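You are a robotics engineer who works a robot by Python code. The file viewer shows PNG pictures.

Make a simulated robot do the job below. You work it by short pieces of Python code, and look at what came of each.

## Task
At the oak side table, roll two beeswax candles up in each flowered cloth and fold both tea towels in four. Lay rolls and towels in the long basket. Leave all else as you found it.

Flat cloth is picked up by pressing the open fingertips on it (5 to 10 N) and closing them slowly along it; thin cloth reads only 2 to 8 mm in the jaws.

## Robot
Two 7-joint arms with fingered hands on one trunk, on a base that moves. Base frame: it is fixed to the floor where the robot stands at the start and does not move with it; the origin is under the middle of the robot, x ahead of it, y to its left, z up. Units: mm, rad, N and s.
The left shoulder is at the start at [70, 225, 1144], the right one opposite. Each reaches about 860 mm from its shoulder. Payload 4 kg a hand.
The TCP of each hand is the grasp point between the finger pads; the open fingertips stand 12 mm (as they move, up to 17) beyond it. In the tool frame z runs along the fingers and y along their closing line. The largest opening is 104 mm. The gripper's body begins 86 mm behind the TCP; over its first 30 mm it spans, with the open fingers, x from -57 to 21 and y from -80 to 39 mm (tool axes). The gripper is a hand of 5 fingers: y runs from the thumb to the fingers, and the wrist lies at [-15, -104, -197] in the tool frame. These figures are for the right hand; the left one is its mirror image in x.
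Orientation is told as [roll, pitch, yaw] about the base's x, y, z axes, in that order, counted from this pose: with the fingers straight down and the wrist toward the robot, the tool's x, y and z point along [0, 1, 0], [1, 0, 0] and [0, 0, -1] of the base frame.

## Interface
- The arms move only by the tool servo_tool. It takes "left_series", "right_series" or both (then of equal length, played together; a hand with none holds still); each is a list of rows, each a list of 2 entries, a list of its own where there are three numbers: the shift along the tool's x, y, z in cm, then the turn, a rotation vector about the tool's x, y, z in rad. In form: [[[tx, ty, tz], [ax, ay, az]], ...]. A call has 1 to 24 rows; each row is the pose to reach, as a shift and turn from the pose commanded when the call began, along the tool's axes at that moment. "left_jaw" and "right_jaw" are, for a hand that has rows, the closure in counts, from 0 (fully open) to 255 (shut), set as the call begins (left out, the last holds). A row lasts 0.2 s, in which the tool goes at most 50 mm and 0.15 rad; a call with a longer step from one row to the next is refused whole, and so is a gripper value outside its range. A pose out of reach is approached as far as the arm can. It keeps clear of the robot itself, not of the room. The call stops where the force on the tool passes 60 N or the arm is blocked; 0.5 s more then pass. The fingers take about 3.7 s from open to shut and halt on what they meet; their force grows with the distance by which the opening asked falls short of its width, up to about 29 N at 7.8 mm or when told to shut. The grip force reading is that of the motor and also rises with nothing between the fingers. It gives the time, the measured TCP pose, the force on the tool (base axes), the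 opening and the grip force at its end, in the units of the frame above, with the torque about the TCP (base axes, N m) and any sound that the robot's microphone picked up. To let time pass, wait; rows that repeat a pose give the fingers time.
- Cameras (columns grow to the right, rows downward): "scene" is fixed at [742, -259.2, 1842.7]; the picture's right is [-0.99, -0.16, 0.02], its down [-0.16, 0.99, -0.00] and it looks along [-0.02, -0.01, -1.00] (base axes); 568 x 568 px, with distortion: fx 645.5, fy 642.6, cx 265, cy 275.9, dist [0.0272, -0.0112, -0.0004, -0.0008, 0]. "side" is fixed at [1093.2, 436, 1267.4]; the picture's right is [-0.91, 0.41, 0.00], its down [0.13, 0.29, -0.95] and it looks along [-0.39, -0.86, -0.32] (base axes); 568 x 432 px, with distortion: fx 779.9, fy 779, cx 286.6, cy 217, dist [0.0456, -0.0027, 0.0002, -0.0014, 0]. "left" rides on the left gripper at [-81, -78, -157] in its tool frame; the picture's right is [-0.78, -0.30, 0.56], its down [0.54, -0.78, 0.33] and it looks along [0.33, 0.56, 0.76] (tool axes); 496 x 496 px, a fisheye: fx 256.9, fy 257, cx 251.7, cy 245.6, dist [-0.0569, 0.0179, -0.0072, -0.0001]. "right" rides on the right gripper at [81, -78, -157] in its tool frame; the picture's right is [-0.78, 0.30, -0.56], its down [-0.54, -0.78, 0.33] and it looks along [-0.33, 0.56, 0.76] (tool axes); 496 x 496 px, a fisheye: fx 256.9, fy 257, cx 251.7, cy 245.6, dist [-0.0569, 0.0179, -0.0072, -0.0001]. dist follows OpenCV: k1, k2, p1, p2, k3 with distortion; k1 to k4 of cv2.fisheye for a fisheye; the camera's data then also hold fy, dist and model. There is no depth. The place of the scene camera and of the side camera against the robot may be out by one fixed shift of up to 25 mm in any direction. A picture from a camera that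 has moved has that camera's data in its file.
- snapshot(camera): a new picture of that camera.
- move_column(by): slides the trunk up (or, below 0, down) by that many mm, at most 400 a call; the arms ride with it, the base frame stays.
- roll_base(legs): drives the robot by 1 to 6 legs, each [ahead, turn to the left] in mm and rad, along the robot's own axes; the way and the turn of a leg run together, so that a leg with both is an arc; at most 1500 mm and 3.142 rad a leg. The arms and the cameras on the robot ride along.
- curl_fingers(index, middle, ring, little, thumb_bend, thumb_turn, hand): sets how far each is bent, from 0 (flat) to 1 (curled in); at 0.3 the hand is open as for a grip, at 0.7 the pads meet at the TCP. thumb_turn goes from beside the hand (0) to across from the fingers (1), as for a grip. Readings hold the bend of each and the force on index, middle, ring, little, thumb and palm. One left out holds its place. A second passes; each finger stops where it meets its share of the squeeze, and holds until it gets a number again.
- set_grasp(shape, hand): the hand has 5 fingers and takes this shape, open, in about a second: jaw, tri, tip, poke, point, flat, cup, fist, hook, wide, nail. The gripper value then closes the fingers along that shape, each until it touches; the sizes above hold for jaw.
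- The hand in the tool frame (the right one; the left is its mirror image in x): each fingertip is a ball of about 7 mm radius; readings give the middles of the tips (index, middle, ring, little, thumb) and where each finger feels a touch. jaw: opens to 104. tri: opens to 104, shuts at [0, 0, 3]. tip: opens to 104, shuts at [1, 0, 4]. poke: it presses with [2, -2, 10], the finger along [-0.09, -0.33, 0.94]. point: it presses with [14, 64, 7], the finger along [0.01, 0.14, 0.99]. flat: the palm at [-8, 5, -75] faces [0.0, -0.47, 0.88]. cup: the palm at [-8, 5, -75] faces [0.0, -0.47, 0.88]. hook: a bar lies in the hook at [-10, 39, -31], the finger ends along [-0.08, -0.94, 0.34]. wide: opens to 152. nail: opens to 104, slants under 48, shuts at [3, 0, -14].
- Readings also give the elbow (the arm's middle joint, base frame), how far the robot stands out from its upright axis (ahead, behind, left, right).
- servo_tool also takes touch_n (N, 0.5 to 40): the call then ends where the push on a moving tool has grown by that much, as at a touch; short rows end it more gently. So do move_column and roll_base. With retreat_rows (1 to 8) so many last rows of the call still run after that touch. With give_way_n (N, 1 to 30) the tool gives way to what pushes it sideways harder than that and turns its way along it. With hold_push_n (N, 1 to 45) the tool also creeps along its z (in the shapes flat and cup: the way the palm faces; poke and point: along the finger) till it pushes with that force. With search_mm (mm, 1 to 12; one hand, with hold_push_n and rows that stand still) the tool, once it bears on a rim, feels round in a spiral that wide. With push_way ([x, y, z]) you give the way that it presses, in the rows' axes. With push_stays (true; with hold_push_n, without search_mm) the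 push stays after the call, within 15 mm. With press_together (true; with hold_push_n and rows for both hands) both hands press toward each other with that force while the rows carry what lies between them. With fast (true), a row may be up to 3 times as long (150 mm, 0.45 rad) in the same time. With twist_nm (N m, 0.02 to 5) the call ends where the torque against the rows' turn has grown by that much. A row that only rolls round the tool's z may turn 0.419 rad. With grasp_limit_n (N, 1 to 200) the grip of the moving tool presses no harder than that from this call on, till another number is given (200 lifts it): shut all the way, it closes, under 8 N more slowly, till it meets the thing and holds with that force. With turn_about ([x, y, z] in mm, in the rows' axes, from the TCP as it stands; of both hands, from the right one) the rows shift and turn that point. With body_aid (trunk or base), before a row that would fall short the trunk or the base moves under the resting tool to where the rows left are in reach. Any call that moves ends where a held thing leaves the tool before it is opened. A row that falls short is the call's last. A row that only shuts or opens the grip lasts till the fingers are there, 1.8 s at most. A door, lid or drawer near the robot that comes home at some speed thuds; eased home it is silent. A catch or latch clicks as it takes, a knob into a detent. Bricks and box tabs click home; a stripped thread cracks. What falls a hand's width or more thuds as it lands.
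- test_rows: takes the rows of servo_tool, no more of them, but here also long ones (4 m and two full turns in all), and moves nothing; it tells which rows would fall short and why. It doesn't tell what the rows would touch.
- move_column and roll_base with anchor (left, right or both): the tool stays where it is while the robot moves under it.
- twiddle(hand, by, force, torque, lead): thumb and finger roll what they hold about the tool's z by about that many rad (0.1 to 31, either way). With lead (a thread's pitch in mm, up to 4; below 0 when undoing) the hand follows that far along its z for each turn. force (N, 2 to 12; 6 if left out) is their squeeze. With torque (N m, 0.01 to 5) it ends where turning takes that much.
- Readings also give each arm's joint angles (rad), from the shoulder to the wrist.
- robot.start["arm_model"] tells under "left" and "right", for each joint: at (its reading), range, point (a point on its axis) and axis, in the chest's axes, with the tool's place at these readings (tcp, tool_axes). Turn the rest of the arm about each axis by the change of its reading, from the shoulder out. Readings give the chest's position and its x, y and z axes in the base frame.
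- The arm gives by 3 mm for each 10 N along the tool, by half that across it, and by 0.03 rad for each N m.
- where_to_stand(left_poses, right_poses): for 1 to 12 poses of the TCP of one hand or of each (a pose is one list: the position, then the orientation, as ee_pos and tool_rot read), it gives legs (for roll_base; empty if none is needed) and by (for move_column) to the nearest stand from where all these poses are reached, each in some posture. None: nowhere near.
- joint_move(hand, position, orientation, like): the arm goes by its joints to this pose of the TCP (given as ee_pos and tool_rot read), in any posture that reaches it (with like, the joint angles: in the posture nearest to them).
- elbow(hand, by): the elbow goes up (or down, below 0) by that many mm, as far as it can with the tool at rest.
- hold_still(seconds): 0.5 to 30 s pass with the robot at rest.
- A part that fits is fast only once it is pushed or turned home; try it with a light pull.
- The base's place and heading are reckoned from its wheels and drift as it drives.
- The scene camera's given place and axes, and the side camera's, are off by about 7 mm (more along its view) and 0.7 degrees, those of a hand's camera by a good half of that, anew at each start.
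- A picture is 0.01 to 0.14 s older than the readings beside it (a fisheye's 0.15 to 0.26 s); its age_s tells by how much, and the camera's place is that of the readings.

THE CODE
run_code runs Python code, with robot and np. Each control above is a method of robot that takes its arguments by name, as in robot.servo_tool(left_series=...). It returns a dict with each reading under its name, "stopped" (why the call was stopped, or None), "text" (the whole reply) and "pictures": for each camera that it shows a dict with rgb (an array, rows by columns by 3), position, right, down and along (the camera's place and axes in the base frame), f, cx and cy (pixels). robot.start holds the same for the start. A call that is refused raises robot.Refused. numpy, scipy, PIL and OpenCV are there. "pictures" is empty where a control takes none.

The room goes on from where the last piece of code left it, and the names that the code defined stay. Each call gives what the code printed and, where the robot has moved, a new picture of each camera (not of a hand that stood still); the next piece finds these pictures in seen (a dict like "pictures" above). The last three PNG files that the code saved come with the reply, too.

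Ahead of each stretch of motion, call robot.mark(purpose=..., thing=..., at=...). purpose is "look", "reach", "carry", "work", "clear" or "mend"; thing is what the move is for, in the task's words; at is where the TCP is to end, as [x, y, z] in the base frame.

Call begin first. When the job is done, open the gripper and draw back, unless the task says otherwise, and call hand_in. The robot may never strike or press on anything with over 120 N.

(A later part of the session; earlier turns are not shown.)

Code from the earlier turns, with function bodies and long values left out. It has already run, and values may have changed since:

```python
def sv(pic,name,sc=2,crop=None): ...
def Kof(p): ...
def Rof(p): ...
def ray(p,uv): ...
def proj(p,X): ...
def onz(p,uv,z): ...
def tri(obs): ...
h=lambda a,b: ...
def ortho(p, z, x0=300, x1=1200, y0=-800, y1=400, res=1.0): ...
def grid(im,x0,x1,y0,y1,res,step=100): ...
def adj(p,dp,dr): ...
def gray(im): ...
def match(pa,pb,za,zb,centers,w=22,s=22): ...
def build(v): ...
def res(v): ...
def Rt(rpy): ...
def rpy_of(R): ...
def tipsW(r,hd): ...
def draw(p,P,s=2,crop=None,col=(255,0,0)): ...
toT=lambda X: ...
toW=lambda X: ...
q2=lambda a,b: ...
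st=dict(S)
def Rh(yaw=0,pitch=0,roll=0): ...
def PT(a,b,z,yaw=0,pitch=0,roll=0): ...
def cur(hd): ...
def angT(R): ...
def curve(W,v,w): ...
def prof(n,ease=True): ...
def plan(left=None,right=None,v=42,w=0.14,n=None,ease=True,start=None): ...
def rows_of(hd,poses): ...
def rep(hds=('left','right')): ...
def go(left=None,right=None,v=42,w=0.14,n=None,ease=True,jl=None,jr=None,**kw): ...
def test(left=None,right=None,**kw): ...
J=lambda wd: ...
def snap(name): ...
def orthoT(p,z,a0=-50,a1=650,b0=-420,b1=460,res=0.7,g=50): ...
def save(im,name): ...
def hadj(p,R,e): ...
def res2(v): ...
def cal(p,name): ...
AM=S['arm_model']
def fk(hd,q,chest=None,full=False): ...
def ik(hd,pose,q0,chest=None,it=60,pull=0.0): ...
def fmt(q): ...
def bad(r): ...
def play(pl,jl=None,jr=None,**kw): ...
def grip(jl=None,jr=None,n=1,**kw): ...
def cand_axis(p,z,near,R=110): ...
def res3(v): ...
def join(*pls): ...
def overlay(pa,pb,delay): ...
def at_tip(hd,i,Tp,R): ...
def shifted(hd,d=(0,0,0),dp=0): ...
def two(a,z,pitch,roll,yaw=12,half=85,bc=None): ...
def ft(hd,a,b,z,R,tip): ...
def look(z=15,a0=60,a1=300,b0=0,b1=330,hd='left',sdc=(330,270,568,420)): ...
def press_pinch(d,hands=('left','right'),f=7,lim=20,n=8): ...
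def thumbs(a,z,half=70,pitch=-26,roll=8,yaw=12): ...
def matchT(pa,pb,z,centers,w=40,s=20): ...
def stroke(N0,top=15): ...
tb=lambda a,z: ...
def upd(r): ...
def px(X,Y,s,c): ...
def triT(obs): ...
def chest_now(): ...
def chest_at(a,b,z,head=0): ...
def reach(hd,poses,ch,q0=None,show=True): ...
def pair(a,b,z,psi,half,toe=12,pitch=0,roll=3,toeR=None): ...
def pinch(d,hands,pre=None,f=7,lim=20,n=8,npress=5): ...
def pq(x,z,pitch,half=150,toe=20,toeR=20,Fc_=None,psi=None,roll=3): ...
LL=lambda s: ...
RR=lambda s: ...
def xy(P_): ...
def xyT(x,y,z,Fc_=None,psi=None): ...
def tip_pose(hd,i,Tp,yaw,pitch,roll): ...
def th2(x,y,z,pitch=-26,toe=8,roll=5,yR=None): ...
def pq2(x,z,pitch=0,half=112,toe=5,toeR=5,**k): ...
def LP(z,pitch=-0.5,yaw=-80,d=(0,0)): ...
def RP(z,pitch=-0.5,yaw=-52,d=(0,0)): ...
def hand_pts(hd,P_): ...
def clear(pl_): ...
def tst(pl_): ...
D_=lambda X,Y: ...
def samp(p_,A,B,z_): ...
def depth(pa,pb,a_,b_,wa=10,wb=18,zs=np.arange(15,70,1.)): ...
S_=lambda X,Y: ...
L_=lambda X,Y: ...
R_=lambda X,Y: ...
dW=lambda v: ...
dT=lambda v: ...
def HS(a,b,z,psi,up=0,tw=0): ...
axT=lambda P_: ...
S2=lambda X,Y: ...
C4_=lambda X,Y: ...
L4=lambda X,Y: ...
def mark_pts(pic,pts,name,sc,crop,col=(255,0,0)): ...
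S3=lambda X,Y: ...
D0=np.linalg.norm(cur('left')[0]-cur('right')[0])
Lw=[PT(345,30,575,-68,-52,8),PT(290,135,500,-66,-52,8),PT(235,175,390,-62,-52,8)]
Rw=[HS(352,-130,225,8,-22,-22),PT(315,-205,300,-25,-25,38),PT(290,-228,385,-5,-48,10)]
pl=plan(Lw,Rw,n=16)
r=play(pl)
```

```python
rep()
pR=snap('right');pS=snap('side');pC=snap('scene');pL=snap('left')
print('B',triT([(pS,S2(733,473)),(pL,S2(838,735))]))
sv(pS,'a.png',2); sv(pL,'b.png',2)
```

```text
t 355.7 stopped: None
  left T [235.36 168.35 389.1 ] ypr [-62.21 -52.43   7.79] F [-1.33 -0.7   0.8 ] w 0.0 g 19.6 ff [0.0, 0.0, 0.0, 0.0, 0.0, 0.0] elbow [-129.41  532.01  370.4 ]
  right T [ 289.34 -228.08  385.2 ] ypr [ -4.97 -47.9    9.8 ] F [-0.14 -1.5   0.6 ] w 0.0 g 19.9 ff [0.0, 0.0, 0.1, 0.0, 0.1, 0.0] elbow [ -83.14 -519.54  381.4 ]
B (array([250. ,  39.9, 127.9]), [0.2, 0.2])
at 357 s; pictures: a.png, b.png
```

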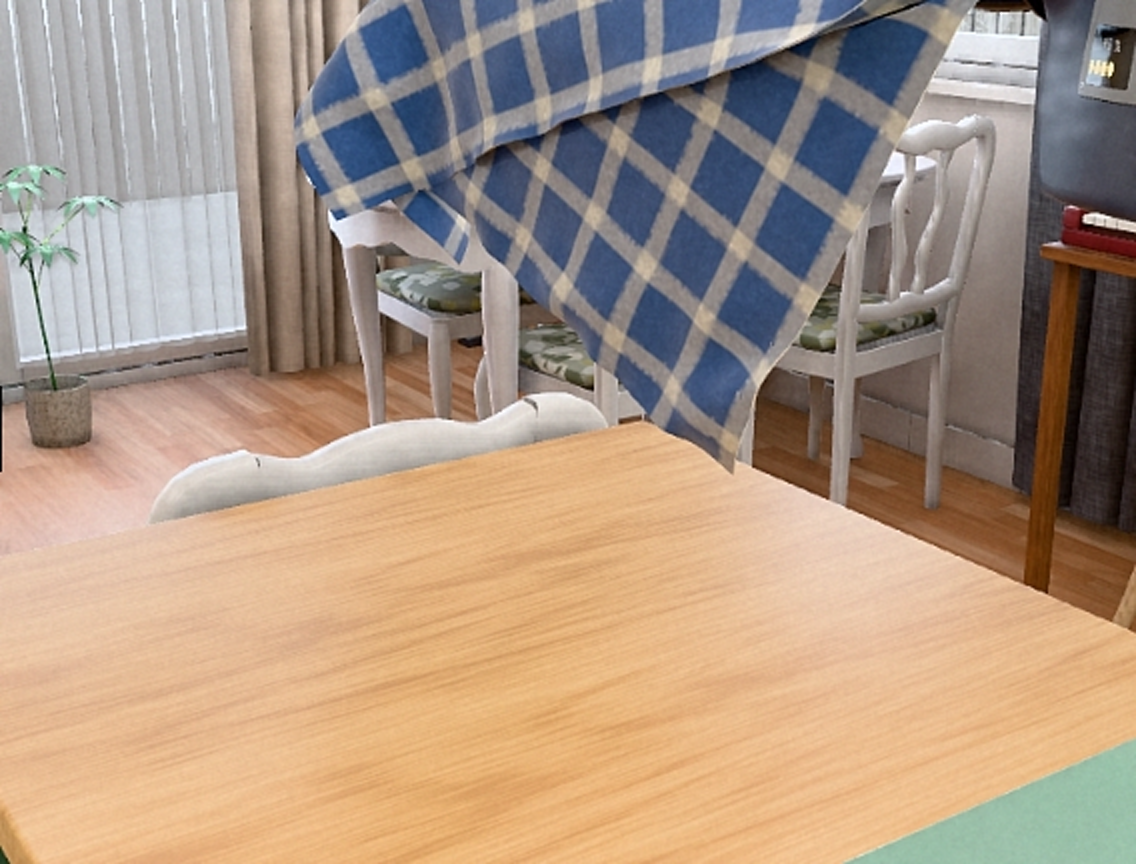

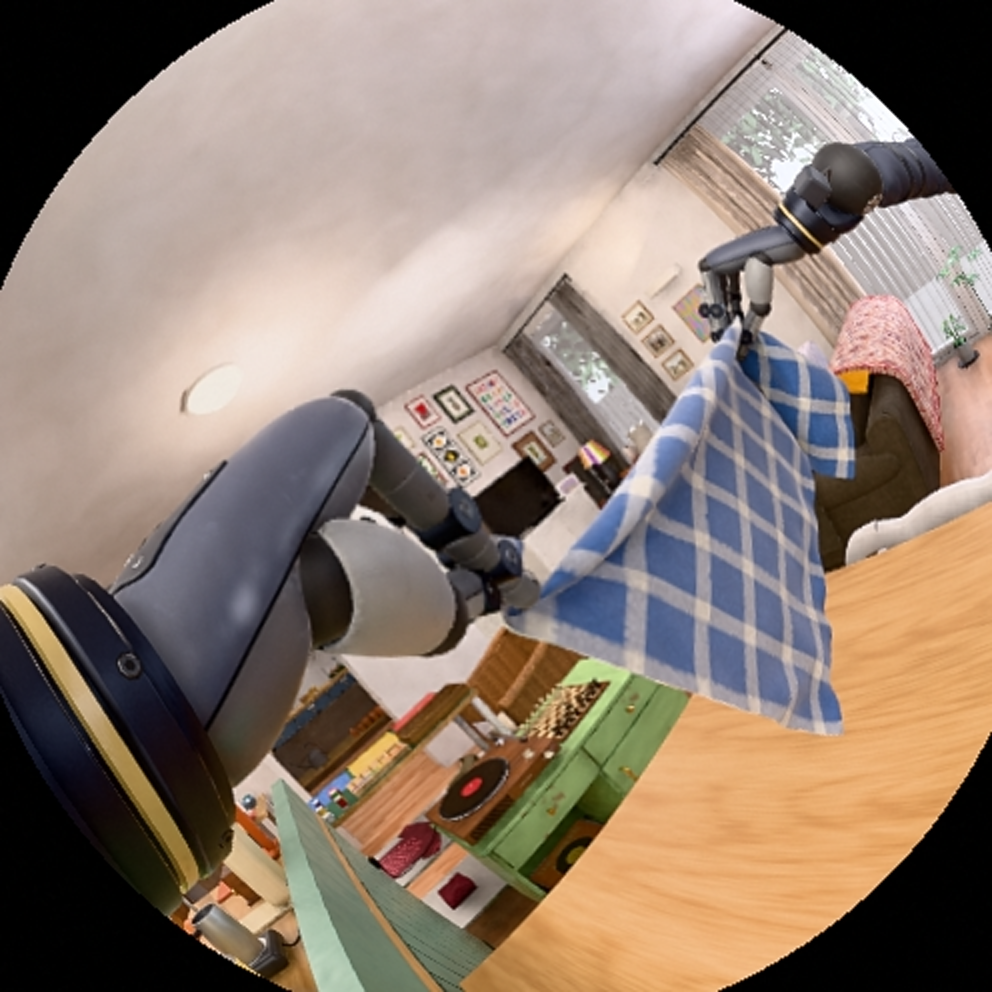

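```python
def two_(a,b,z,hd_,dz=0,yl=-55,pl_=-50,yr=0,pr_=-45,half=198):
    u=np.array([np.cos(np.radians(hd_)),np.sin(np.radians(hd_))])
    return PT(a-half*u[0],b-half*u[1],z+dz,yl,pl_,6),PT(a+half*u[0],b+half*u[1],z-dz,yr,pr_,6)
seq=[two_(265,-40,290,-81,0,-56,-50,0,-45),two_(320,-48,215,-80,5,-50,-48,5,-45),two_(405,-52,130,-79,18,-44,-46,8,-42),two_(458,-54,78,-78,27,-40,-45,10,-40)]
pl=plan(LL(seq),RR(seq),n=14); print(len(pl['left'])); 
t_=robot.test_rows(**{hd+'_series':rows_of(hd,v) for hd,v in pl.items()})['text'].split('\n')[0]; print(t_)
if t_.startswith('every row'):
    robot.mark(purpose='work',thing='lay the free corner of the blue tea towel flat',at=seq[-1][1][0].tolist())
    r=play(pl); rep()
    save(orthoT(snap('scene'),3,100,620,-400,260,.7,50),'a.png')
```

```text
14
left hand would fall short: row 6, 7, 8, 9, 10, 11, 12, 13, 14 (row 6: joint 3 at its end (1 is at the shoulder); short by 5.0 mm and 0.0 rad; another posture of the arm reaches the last pose; with body_aid the robot looks for a place from which the rows are in reach)
at 357 s; pictures: scene, side
```

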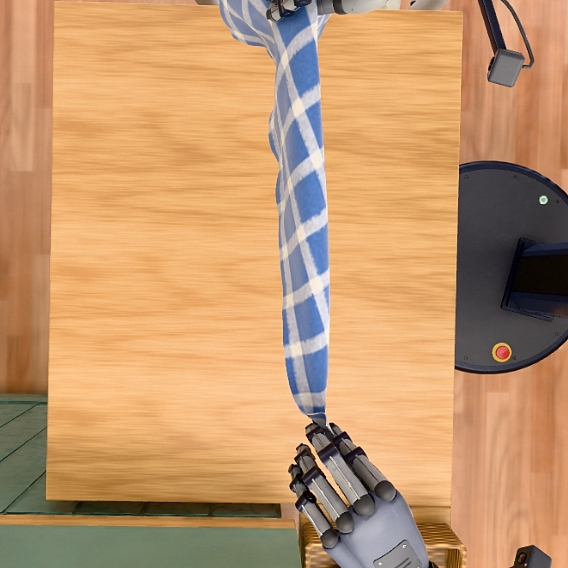

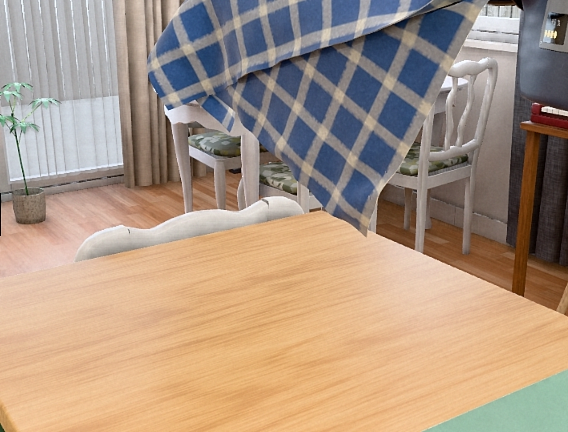

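```python
print(st['left_joint angles'],np.round(AM['left']['range'],2).tolist(),st['chest position'])
def T1(pl_):
    return robot.test_rows(**{hd+'_series':rows_of(hd,v) for hd,v in pl_.items()})['text'].split('\n')[0]
for name,ys,ps_,a0 in (('A',(-56,-50,-44,-40),(-38,-30,-28,-28),265),('B',(-45,-35,-28,-25),(-50,-48,-46,-45),265),('C',(-45,-35,-28,-25),(-38,-30,-28,-28),265),('D',(-56,-50,-44,-40),(-40,-35,-35,-35),300)):
    seq=[two_(a0,-40,290,-81,0,ys[0],ps_[0],0,-45),two_(a0+55,-48,215,-80,5,ys[1],ps_[1],5,-45),two_(405+(a0-265)*.5,-52,130,-79,18,ys[2],ps_[2],8,-42),two_(458+(a0-265)*.3,-54,78,-78,27,ys[3],ps_[3],10,-40)]
    pl=plan(LL(seq),RR(seq),n=14); print(name,T1(pl)[:230])
```

```text
[1.855, 1.838, -1.674, 2.264, 2.66, -0.354, -1.093] [[-1.15, 2.97], [-0.4, 2.57], [-2.57, 2.57], [0.03, 2.51], [-2.86, 2.86], [-2.01, 2.01], [-3.0, 3.0]] [181.0, -377.2, 1250.8]
A every row is in reach
B every row is in reach
C every row is in reach
D every row is in reach
at 357 s; pictures: scene, side
```

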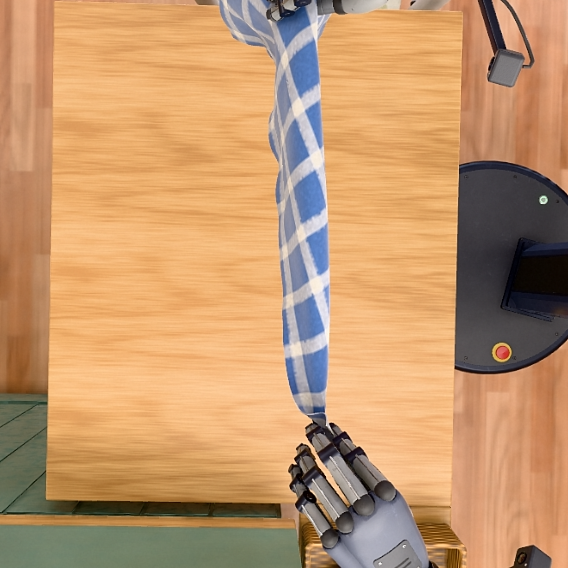

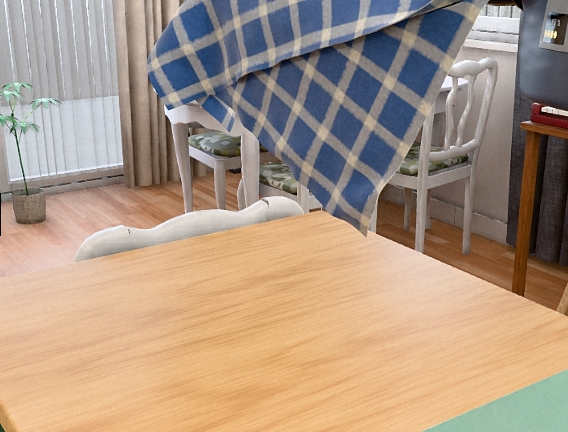

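```python
ys=(-50,-42,-38,-35); ps_=(-40,-34,-33,-33); a0=272
seq=[two_(a0,-40,290,-81,0,ys[0],ps_[0],0,-45),two_(a0+55,-48,215,-80,5,ys[1],ps_[1],5,-45),two_(408,-52,130,-79,18,ys[2],ps_[2],8,-42),two_(460,-54,78,-78,27,ys[3],ps_[3],10,-40)]
pl=plan(LL(seq),RR(seq),n=14); t_=T1(pl); print(t_)
if t_.startswith('every row'):
    robot.mark(purpose='work',thing='lay the free corner of the blue tea towel flat',at=seq[-1][1][0].tolist())
    r=play(pl); rep()
    save(orthoT(snap('scene'),3,100,620,-400,260,.7,50),'a.png')
```

```text
every row is in reach
t 361.1 stopped: None
  left T [419.58 141.78 105.3 ] ypr [-34.6  -32.89   6.02] F [-1.26 -1.52 -0.5 ] w 0.0 g 19.9 ff [0.0, 0.1, 0.0, 0.0, 0.0, 0.0] elbow [126.56 378.7  465.4 ]
  right T [ 501.93 -246.94   51.9 ] ypr [  9.92 -39.88   6.19] F [-1.41 -1.19 -0.8 ] w 0.0 g 20.1 ff [0.0, 0.0, 0.1, 0.1, 0.0, 0.1] elbow [   9.15 -347.98  218.4 ]
at 361 s; pictures: scene, right, left, side, a.png
```

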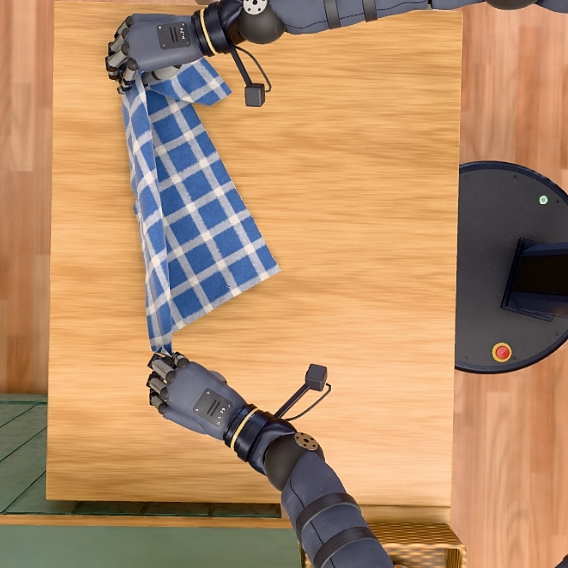

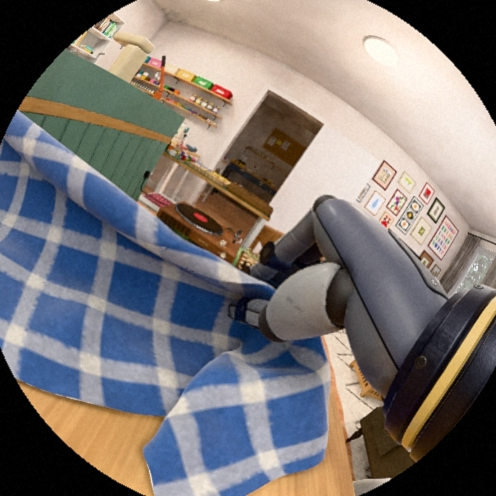

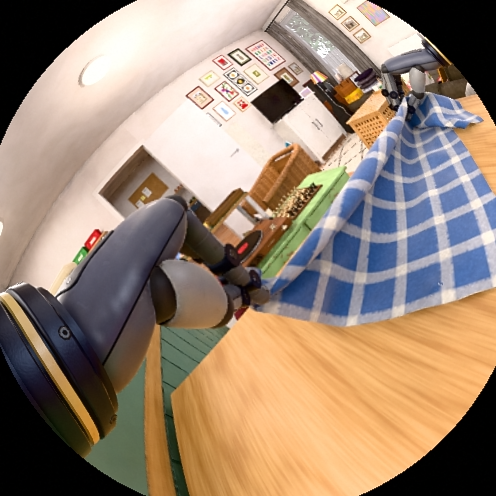

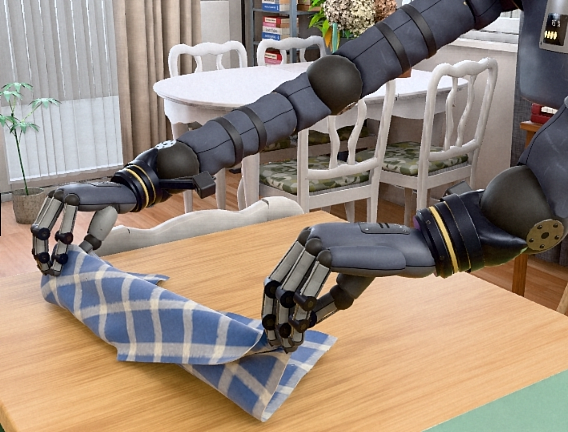

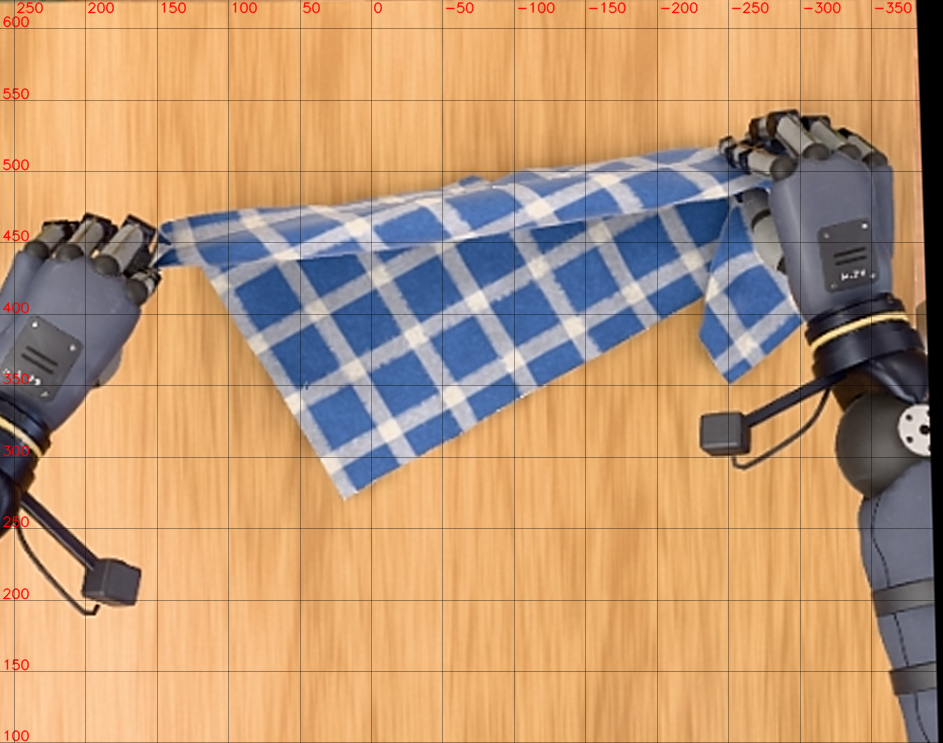

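```python
pC=snap('scene')
save(orthoT(pC,2,230,380,-80,100,.2,10),'a.png')
PB=PT(303.5,3,15.5,-28,0,3)
Rw=[PT(492,-247,66,10,-38,6),PT(430,-195,115,2,-26,5),PT(335,-45,95,-20,-6,3),PT(303.5,3,50,-28,0,3)]
for yl in (-35,-48,-56):
    pl=plan([PT(420,143,108,yl,-33,3)],Rw,n=15); print(len(pl['right']),T1(pl)[:200],clear(pl), clear({'left':[pl['left'][-1]],'right':[PB]}))
```

```text
15 every row is in reach [316, 302, 281, 256, 229, 202, 174, 147, 120, 96, 72, 51, 29, 14, 6] [6]
15 every row is in reach [318, 307, 288, 265, 242, 217, 192, 167, 143, 120, 98, 78, 60, 47, 41] [41]
15 every row is in reach [319, 309, 292, 271, 249, 226, 202, 179, 156, 135, 114, 95, 78, 67, 62] [62]
at 361 s; pictures: scene, side, a.png
```

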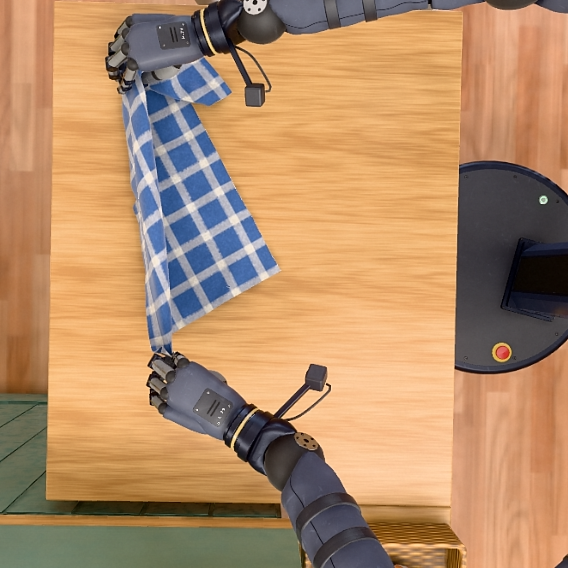

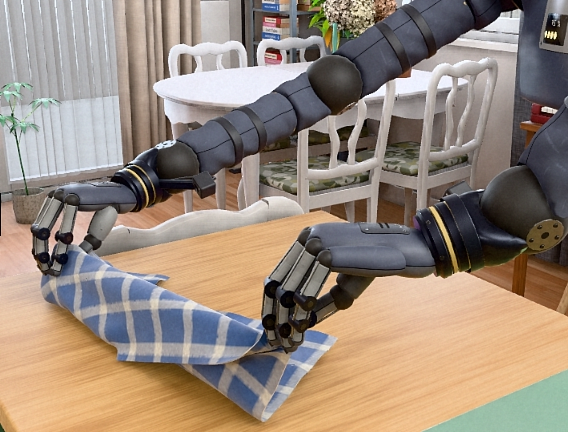

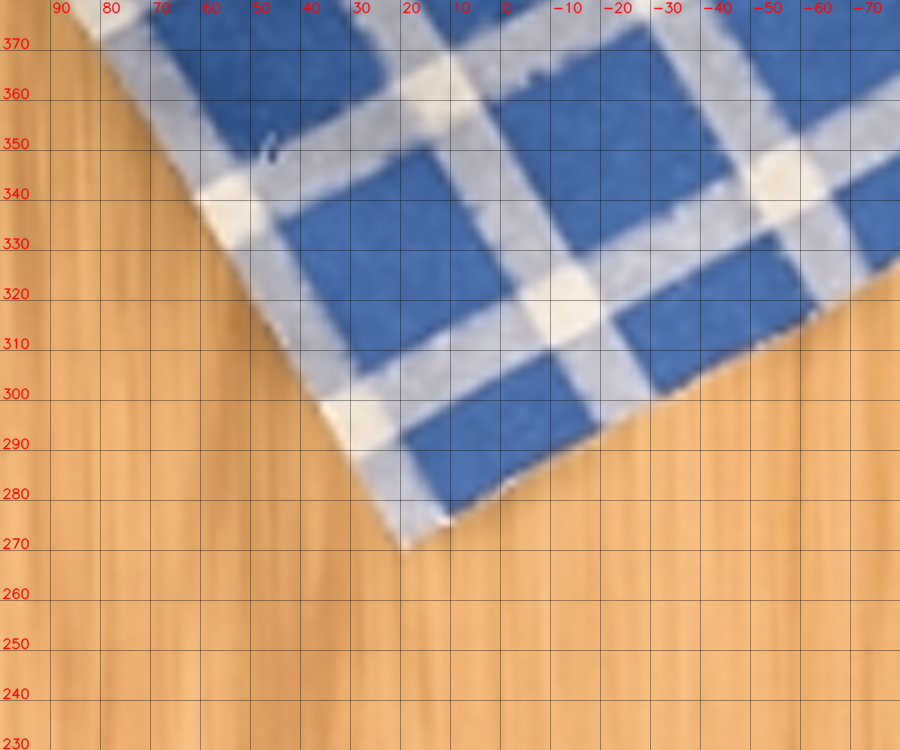

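```python
robot.mark(purpose='reach',thing='second corner of the blue tea towel',at=toW([303.5,3,15.5]).tolist())
r=grip(jr=J(30))
pl=plan([PT(420,143,108,-50,-33,3)],Rw,n=15)
r=play(pl); rep()
save(np.hstack([orthoT(snap('scene'),2,200,420,-100,120,.4,20),orthoT(snap('right'),2,200,420,-100,120,.4,20)]),'a.png')
```

```text
t 365.7 stopped: None
  left T [420.   143.13 107.5 ] ypr [-50.01 -32.83   3.21] F [-1.17 -0.32  0.9 ] w 0.0 g 20.6 ff [0.1, 0.1, 0.1, 0.0, 0.0, 0.0] elbow [129.03 375.16 465.4 ]
  right T [303.43   2.8   49.2 ] ypr [-28.01  -0.29   2.98] F [-0.72  1.84 -1.6 ] w 31.4 g 0.1 ff [0.0, 0.0, 0.0, 0.0, 0.0, 0.0] elbow [  66.88 -246.83  297.4 ]
at 366 s; pictures: scene, right, left, side, a.png
```

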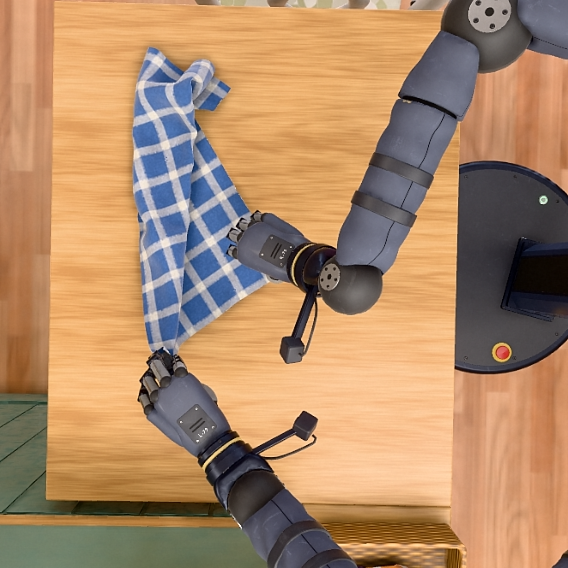

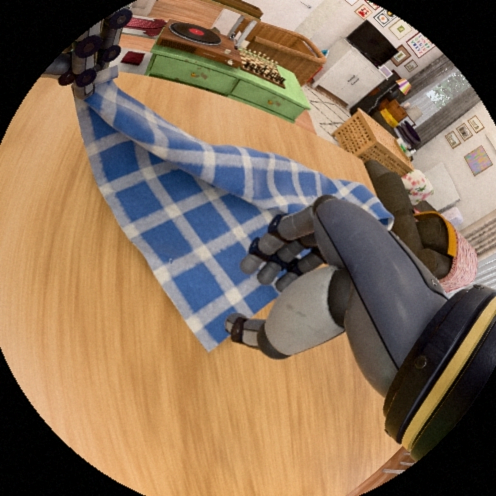

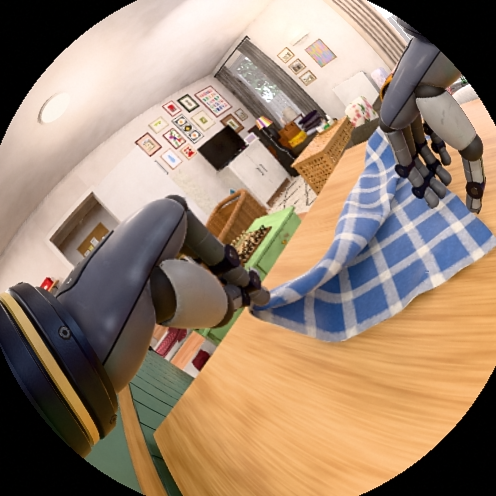

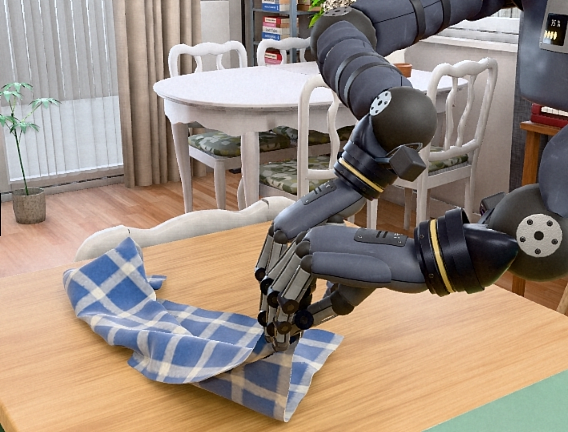

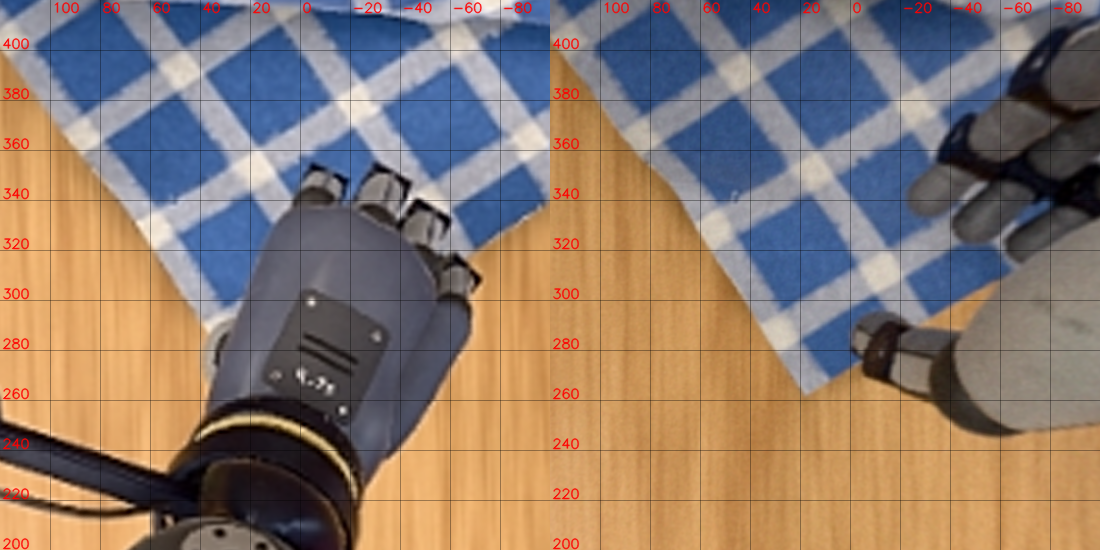

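```python
robot.mark(purpose='reach',thing='second corner of the blue tea towel',at=toW([297,3,15.5]).tolist())
r=go(right=[PT(297,3,15.5,-28,0,3)],n=4); print(np.round(toT(tipsW(st,'right')),1))
r=pinch((10*np.cos(np.radians(-28)),10*np.sin(np.radians(-28)),0),['right'],n=7)
sv(snap('right'),'a.png',5,(170,220,330,380)); sv(snap('left'),'b.png',6,(380,130,496,290))
```

```text
[[320.1  -1.8  11.2]
 [310.9 -16.9  10.2]
 [305.1 -31.8  13.7]
 [299.1 -45.6  24.5]
 [275.7  14.2  11.4]]
t 368.1 stopped: None
  right T [297.51   3.74  12.3 ] ypr [-27.78  -0.11   2.92] F [-0.22  0.54  6.3 ] w 31.4 g 0.1 ff [0.0, 0.0, 0.1, 0.1, 0.0, 0.0] elbow [  51.55 -241.34  256.4 ]
t 370.2 stopped: None
  right T [305.46  -0.37  13.2 ] ypr [-27.78   0.11   2.98] F [1.22 1.32 5.  ] w 0.0 g 20.1 ff [0.0, 0.0, 0.1, 0.1, 0.0, 0.0] elbow [  52.38 -242.49  257.4 ]
at 370 s; pictures: scene, right, side, a.png, b.png
```

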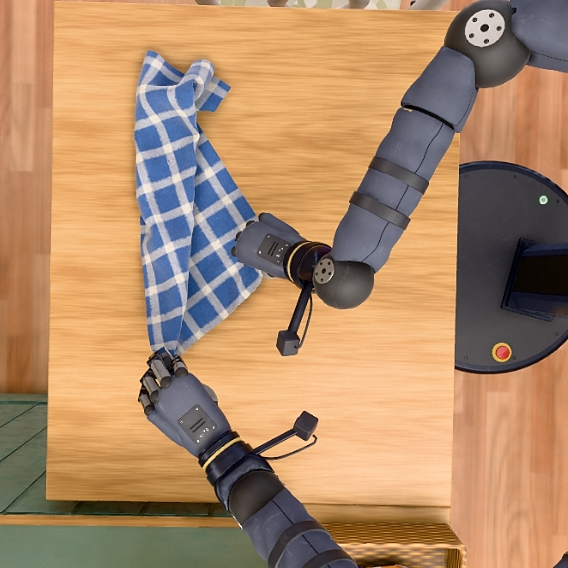

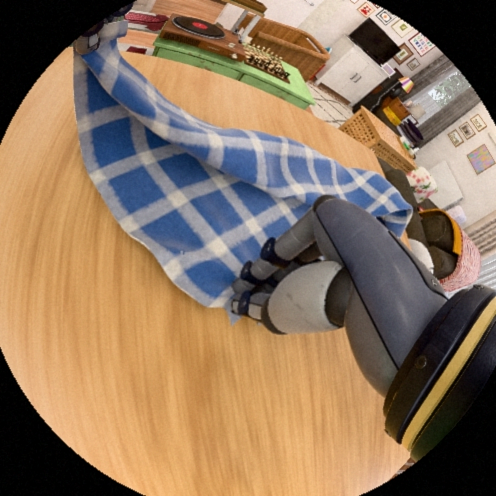

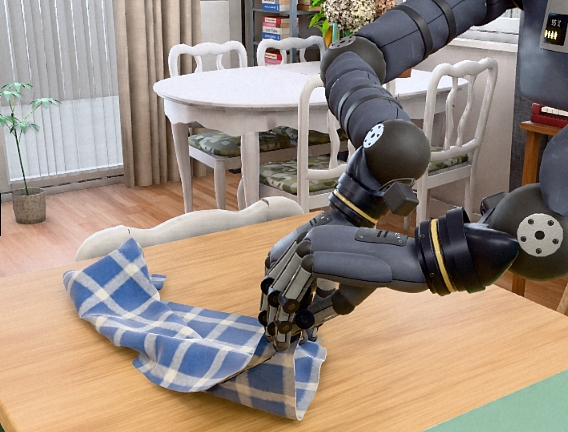

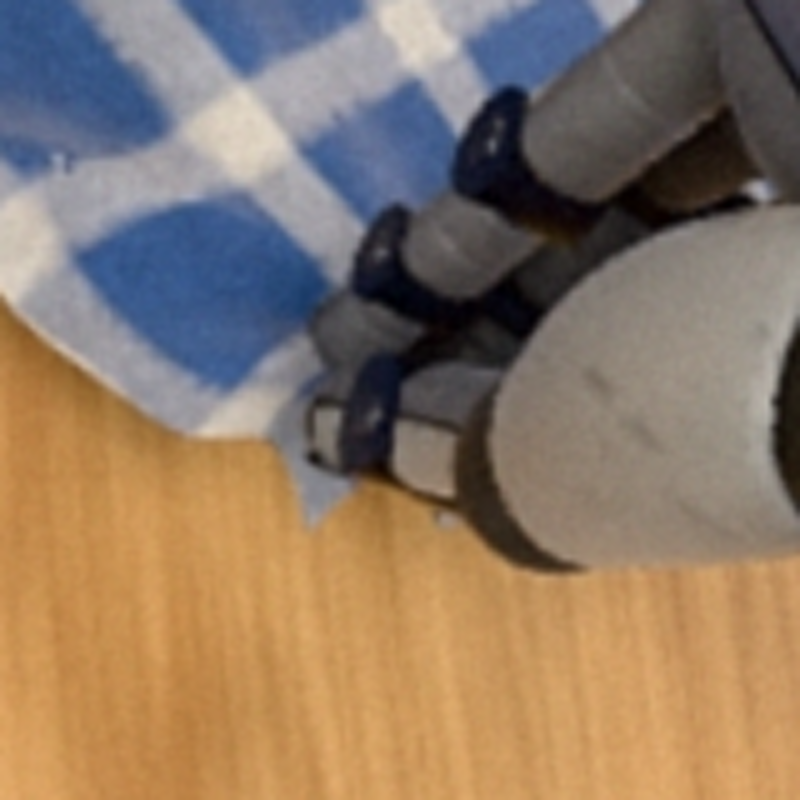

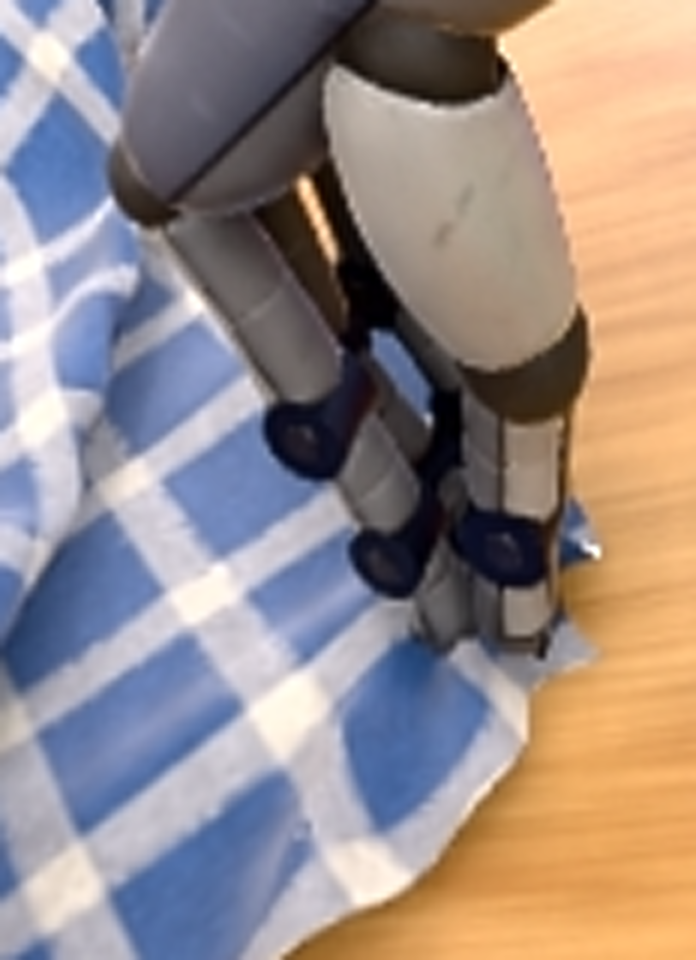

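```python
HB=129
def pa(x,z,pitch,half=None,toe=20,toeR=20): return pq(-x,z,pitch,HB if half is None else half,toe,toeR)
def rows_test(seq,n=24):
    pl_=plan(LL(seq),RR(seq)); m=len(pl_['left']); idx=np.unique(np.linspace(0,m-1,n).astype(int))
    q_={hd:[v[i] for i in idx] for hd,v in pl_.items()}
    t=robot.test_rows(**{hd+'_series':rows_of(hd,v) for hd,v in q_.items()})['text']
    out=[l for l in t.split('\n') if 'reach' in l or 'short' in l]
    return m,[o[:260] for o in out],min(clear(q_)),[np.round(toT(P_[0])).astype(int).tolist() for P_ in q_['left']]
for PSI,Fc in ((12,np.array([225.,-80])),(12,np.array([245.,-90])),(6,np.array([225.,-80]))):
    lift=[(PT(400,135,150,-44,-33,2),PT(312,-35,110,-18,-10,3)),(PT(320,100,320,-25,-42,-2),PT(300,-140,320,12,-35,3)),pa(-25,540,-50)]
    lay=[pa(-15,480,-46),pa(80,385,-38),pa(185,285,-32),pa(262,232,-30)]
    back=[pa(205,180,-32),pa(115,92,-35),pa(55,42,-36),pa(18,27,-36)]
    o=rows_test(lift+lay+back); print(PSI,Fc,o[:3])
print(o[3])
```

```text
12 [225. -80.] (34, ['left hand would fall short: row 6, 7, 8, 9, 10, 11, 12, 13, 14, 15, 16, 17, 18, 19, 20, 21, 22, 23, 24 (row 6: joint 2, 5 at its end (1 is at the shoulder); short by 20.0 mm and 0.035 rad; another posture of the arm reaches the last pose; with body_aid the rob'], 43)
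12 [245. -90.] (34, ['left hand would fall short: row 6, 7, 8, 9, 10, 11, 12, 13, 14, 15, 16, 17, 18, 19, 20, 21, 22, 23, 24 (row 6: joint 2, 5 at its end (1 is at the shoulder); short by 20.0 mm and 0.035 rad; another posture of the arm reaches the last pose; with body_aid the rob'], 43)
6 [225. -80.] (34, ['left hand would fall short: row 6, 7, 8, 9, 10, 11, 12, 13, 14, 15, 16, 17, 18, 19, 20, 21, 22, 23, 24 (row 6: joint 2, 5 at its end (1 is at the shoulder); short by 11.0 mm and 0.017 rad; another posture of the arm reaches the last pose; with body_aid the rob'], 43)
[[411, 140, 125], [396, 133, 160], [380, 126, 194], [348, 112, 263], [332, 105, 297], [296, 90, 364], [276, 82, 396], [237, 66, 461], [217, 58, 493], [197, 50, 525], [196, 47, 483], [215, 49, 450], [274, 55, 400], [302, 58, 374], [356, 64, 320], [385, 67, 294], [416, 70, 272], [470, 76, 226], [442, 73, 200], [385, 66, 150], [357, 64, 122], [302, 58, 69], [272, 55, 45], [229, 50, 27]]
at 370 s; pictures: scene, side
```

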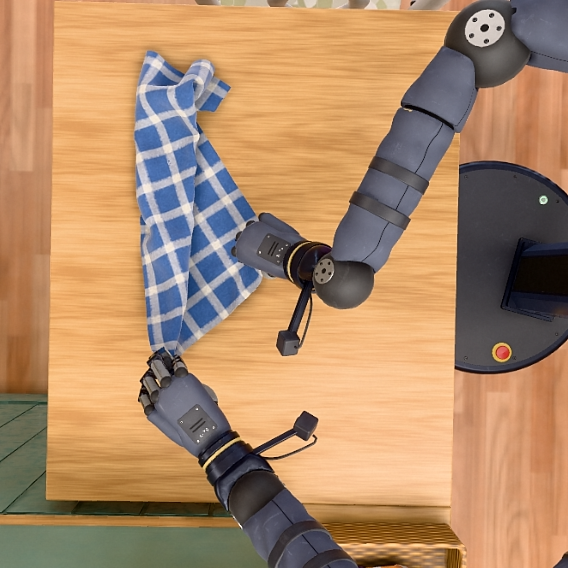

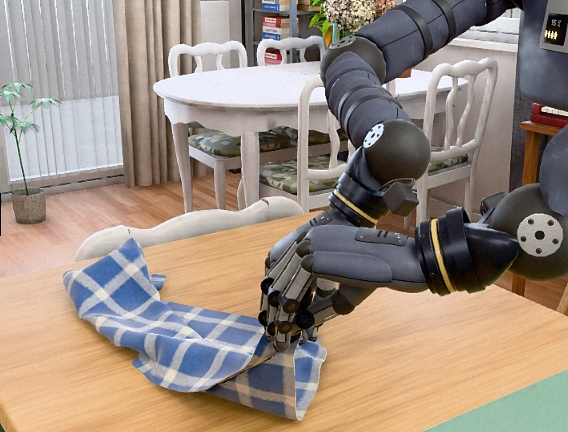

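```python
print(st['left_joint angles'],st['right_joint angles'])
def full(toe=20,pp=(-50,-46,-38,-32,-30,-32,-35,-36,-36),dz=0,toeR=20):
    lift=[(PT(400,135,150,-44,-33,2),PT(312,-35,110,-18,-10,3)),(PT(340,100,320-dz*.5,PSI-toe-15,(pp[0]-33)/2,-2),PT(310,-140,320-dz*.5,12,-35,3)),pa(-25,540-dz,pp[0],None,toe,toeR)]
    xs=[(-15,480),(80,385),(185,285),(262,232),(205,180),(115,92),(55,42),(18,27)]
    return lift+[pa(x,z-dz,p_,None,toe,toeR) for (x,z),p_ in zip(xs,pp[1:])]
for PSI,Fc,toe,pp,dz in ((10,np.array([235.,-80]),35,(-50,-46,-38,-32,-30,-32,-35,-36,-36),0),
                      (10,np.array([235.,-80]),35,(-30,-28,-25,-25,-25,-25,-25,-25,-25),0),
                      (10,np.array([235.,-80]),20,(-30,-28,-25,-25,-25,-25,-25,-25,-25),0),
                      (10,np.array([235.,-80]),20,(-15,-15,-15,-15,-20,-20,-20,-20,-20),0),
                      (10,np.array([235.,-80]),30,(-30,-28,-25,-25,-25,-25,-25,-25,-25),100),
                      (10,np.array([235.,-80]),30,(-65,-60,-50,-40,-30,-25,-25,-25,-25),0)):
    o=rows_test(full(toe,pp,dz)); print(PSI,Fc,toe,pp[0],dz,o[:3])
```

```text
[-1.162, 2.346, 0.246, 1.567, 1.628, 0.648, 0.22] [1.15, -0.136, -1.607, 1.194, 0.522, -1.449, 1.709]
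10 [235. -80.] 35 -50 0 (34, ['left hand would fall short: row 9, 10, 11, 12, 13, 14, 15, 22, 23, 24 (row 9: joint 2, 5 at its end (1 is at the shoulder); short by 37.0 mm and 0.052 rad; another posture of the arm reaches the last pose; with body_aid the robot looks for a place from which t'], 44)
10 [235. -80.] 35 -30 0 (34, ['left hand would fall short: row 8, 9, 10, 11, 12, 13, 14, 15, 16, 17, 22, 23, 24 (row 8: joint 2, 5 at its end (1 is at the shoulder); short by 47.0 mm and 0.052 rad; another posture of the arm reaches the last pose; with body_aid the robot looks for a place f'], 44)
10 [235. -80.] 20 -30 0 (34, ['left hand would fall short: row 6, 7, 8, 9, 10, 11, 12, 13, 14, 15, 16, 17, 18, 19, 20, 21, 22, 23, 24 (row 6: joint 2, 5 at its end (1 is at the shoulder); short by 59.0 mm and 0.07 rad; another posture of the arm reaches the last pose; with body_aid the robo'], 42)
10 [235. -80.] 20 -15 0 (34, ['left hand would fall short: row 5, 6, 7, 8, 9, 10, 11, 12, 13, 14, 15, 16, 17, 18, 19, 20, 21, 22, 23, 24 (row 5: joint 2, 5 at its end (1 is at the shoulder); short by 8.0 mm and 0.017 rad; another posture of the arm reaches the last pose; with body_aid the r'], 42)
10 [235. -80.] 30 -30 100 (32, ['left hand would fall short: row 7, 8, 9, 10, 11, 12, 13, 14, 15, 16, 17, 19, 20, 21, 22, 23, 24 (row 7: joint 2, 5 at its end (1 is at the shoulder); short by 57.0 mm and 0.052 rad; another posture of the arm reaches the last pose; with body_aid the robot look'], 42)
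10 [235. -80.] 30 -65 0 (34, ['left hand would fall short: row 8, 9, 10, 11, 12, 13, 14, 15, 16, 18, 19, 20, 21, 22, 23, 24 (row 8: joint 4 at its end (1 is at the shoulder); short by 39.0 mm and 0.052 rad; another posture of the arm reaches the last pose; with body_aid the robot looks for '], 44)
at 370 s; pictures: scene, side
```

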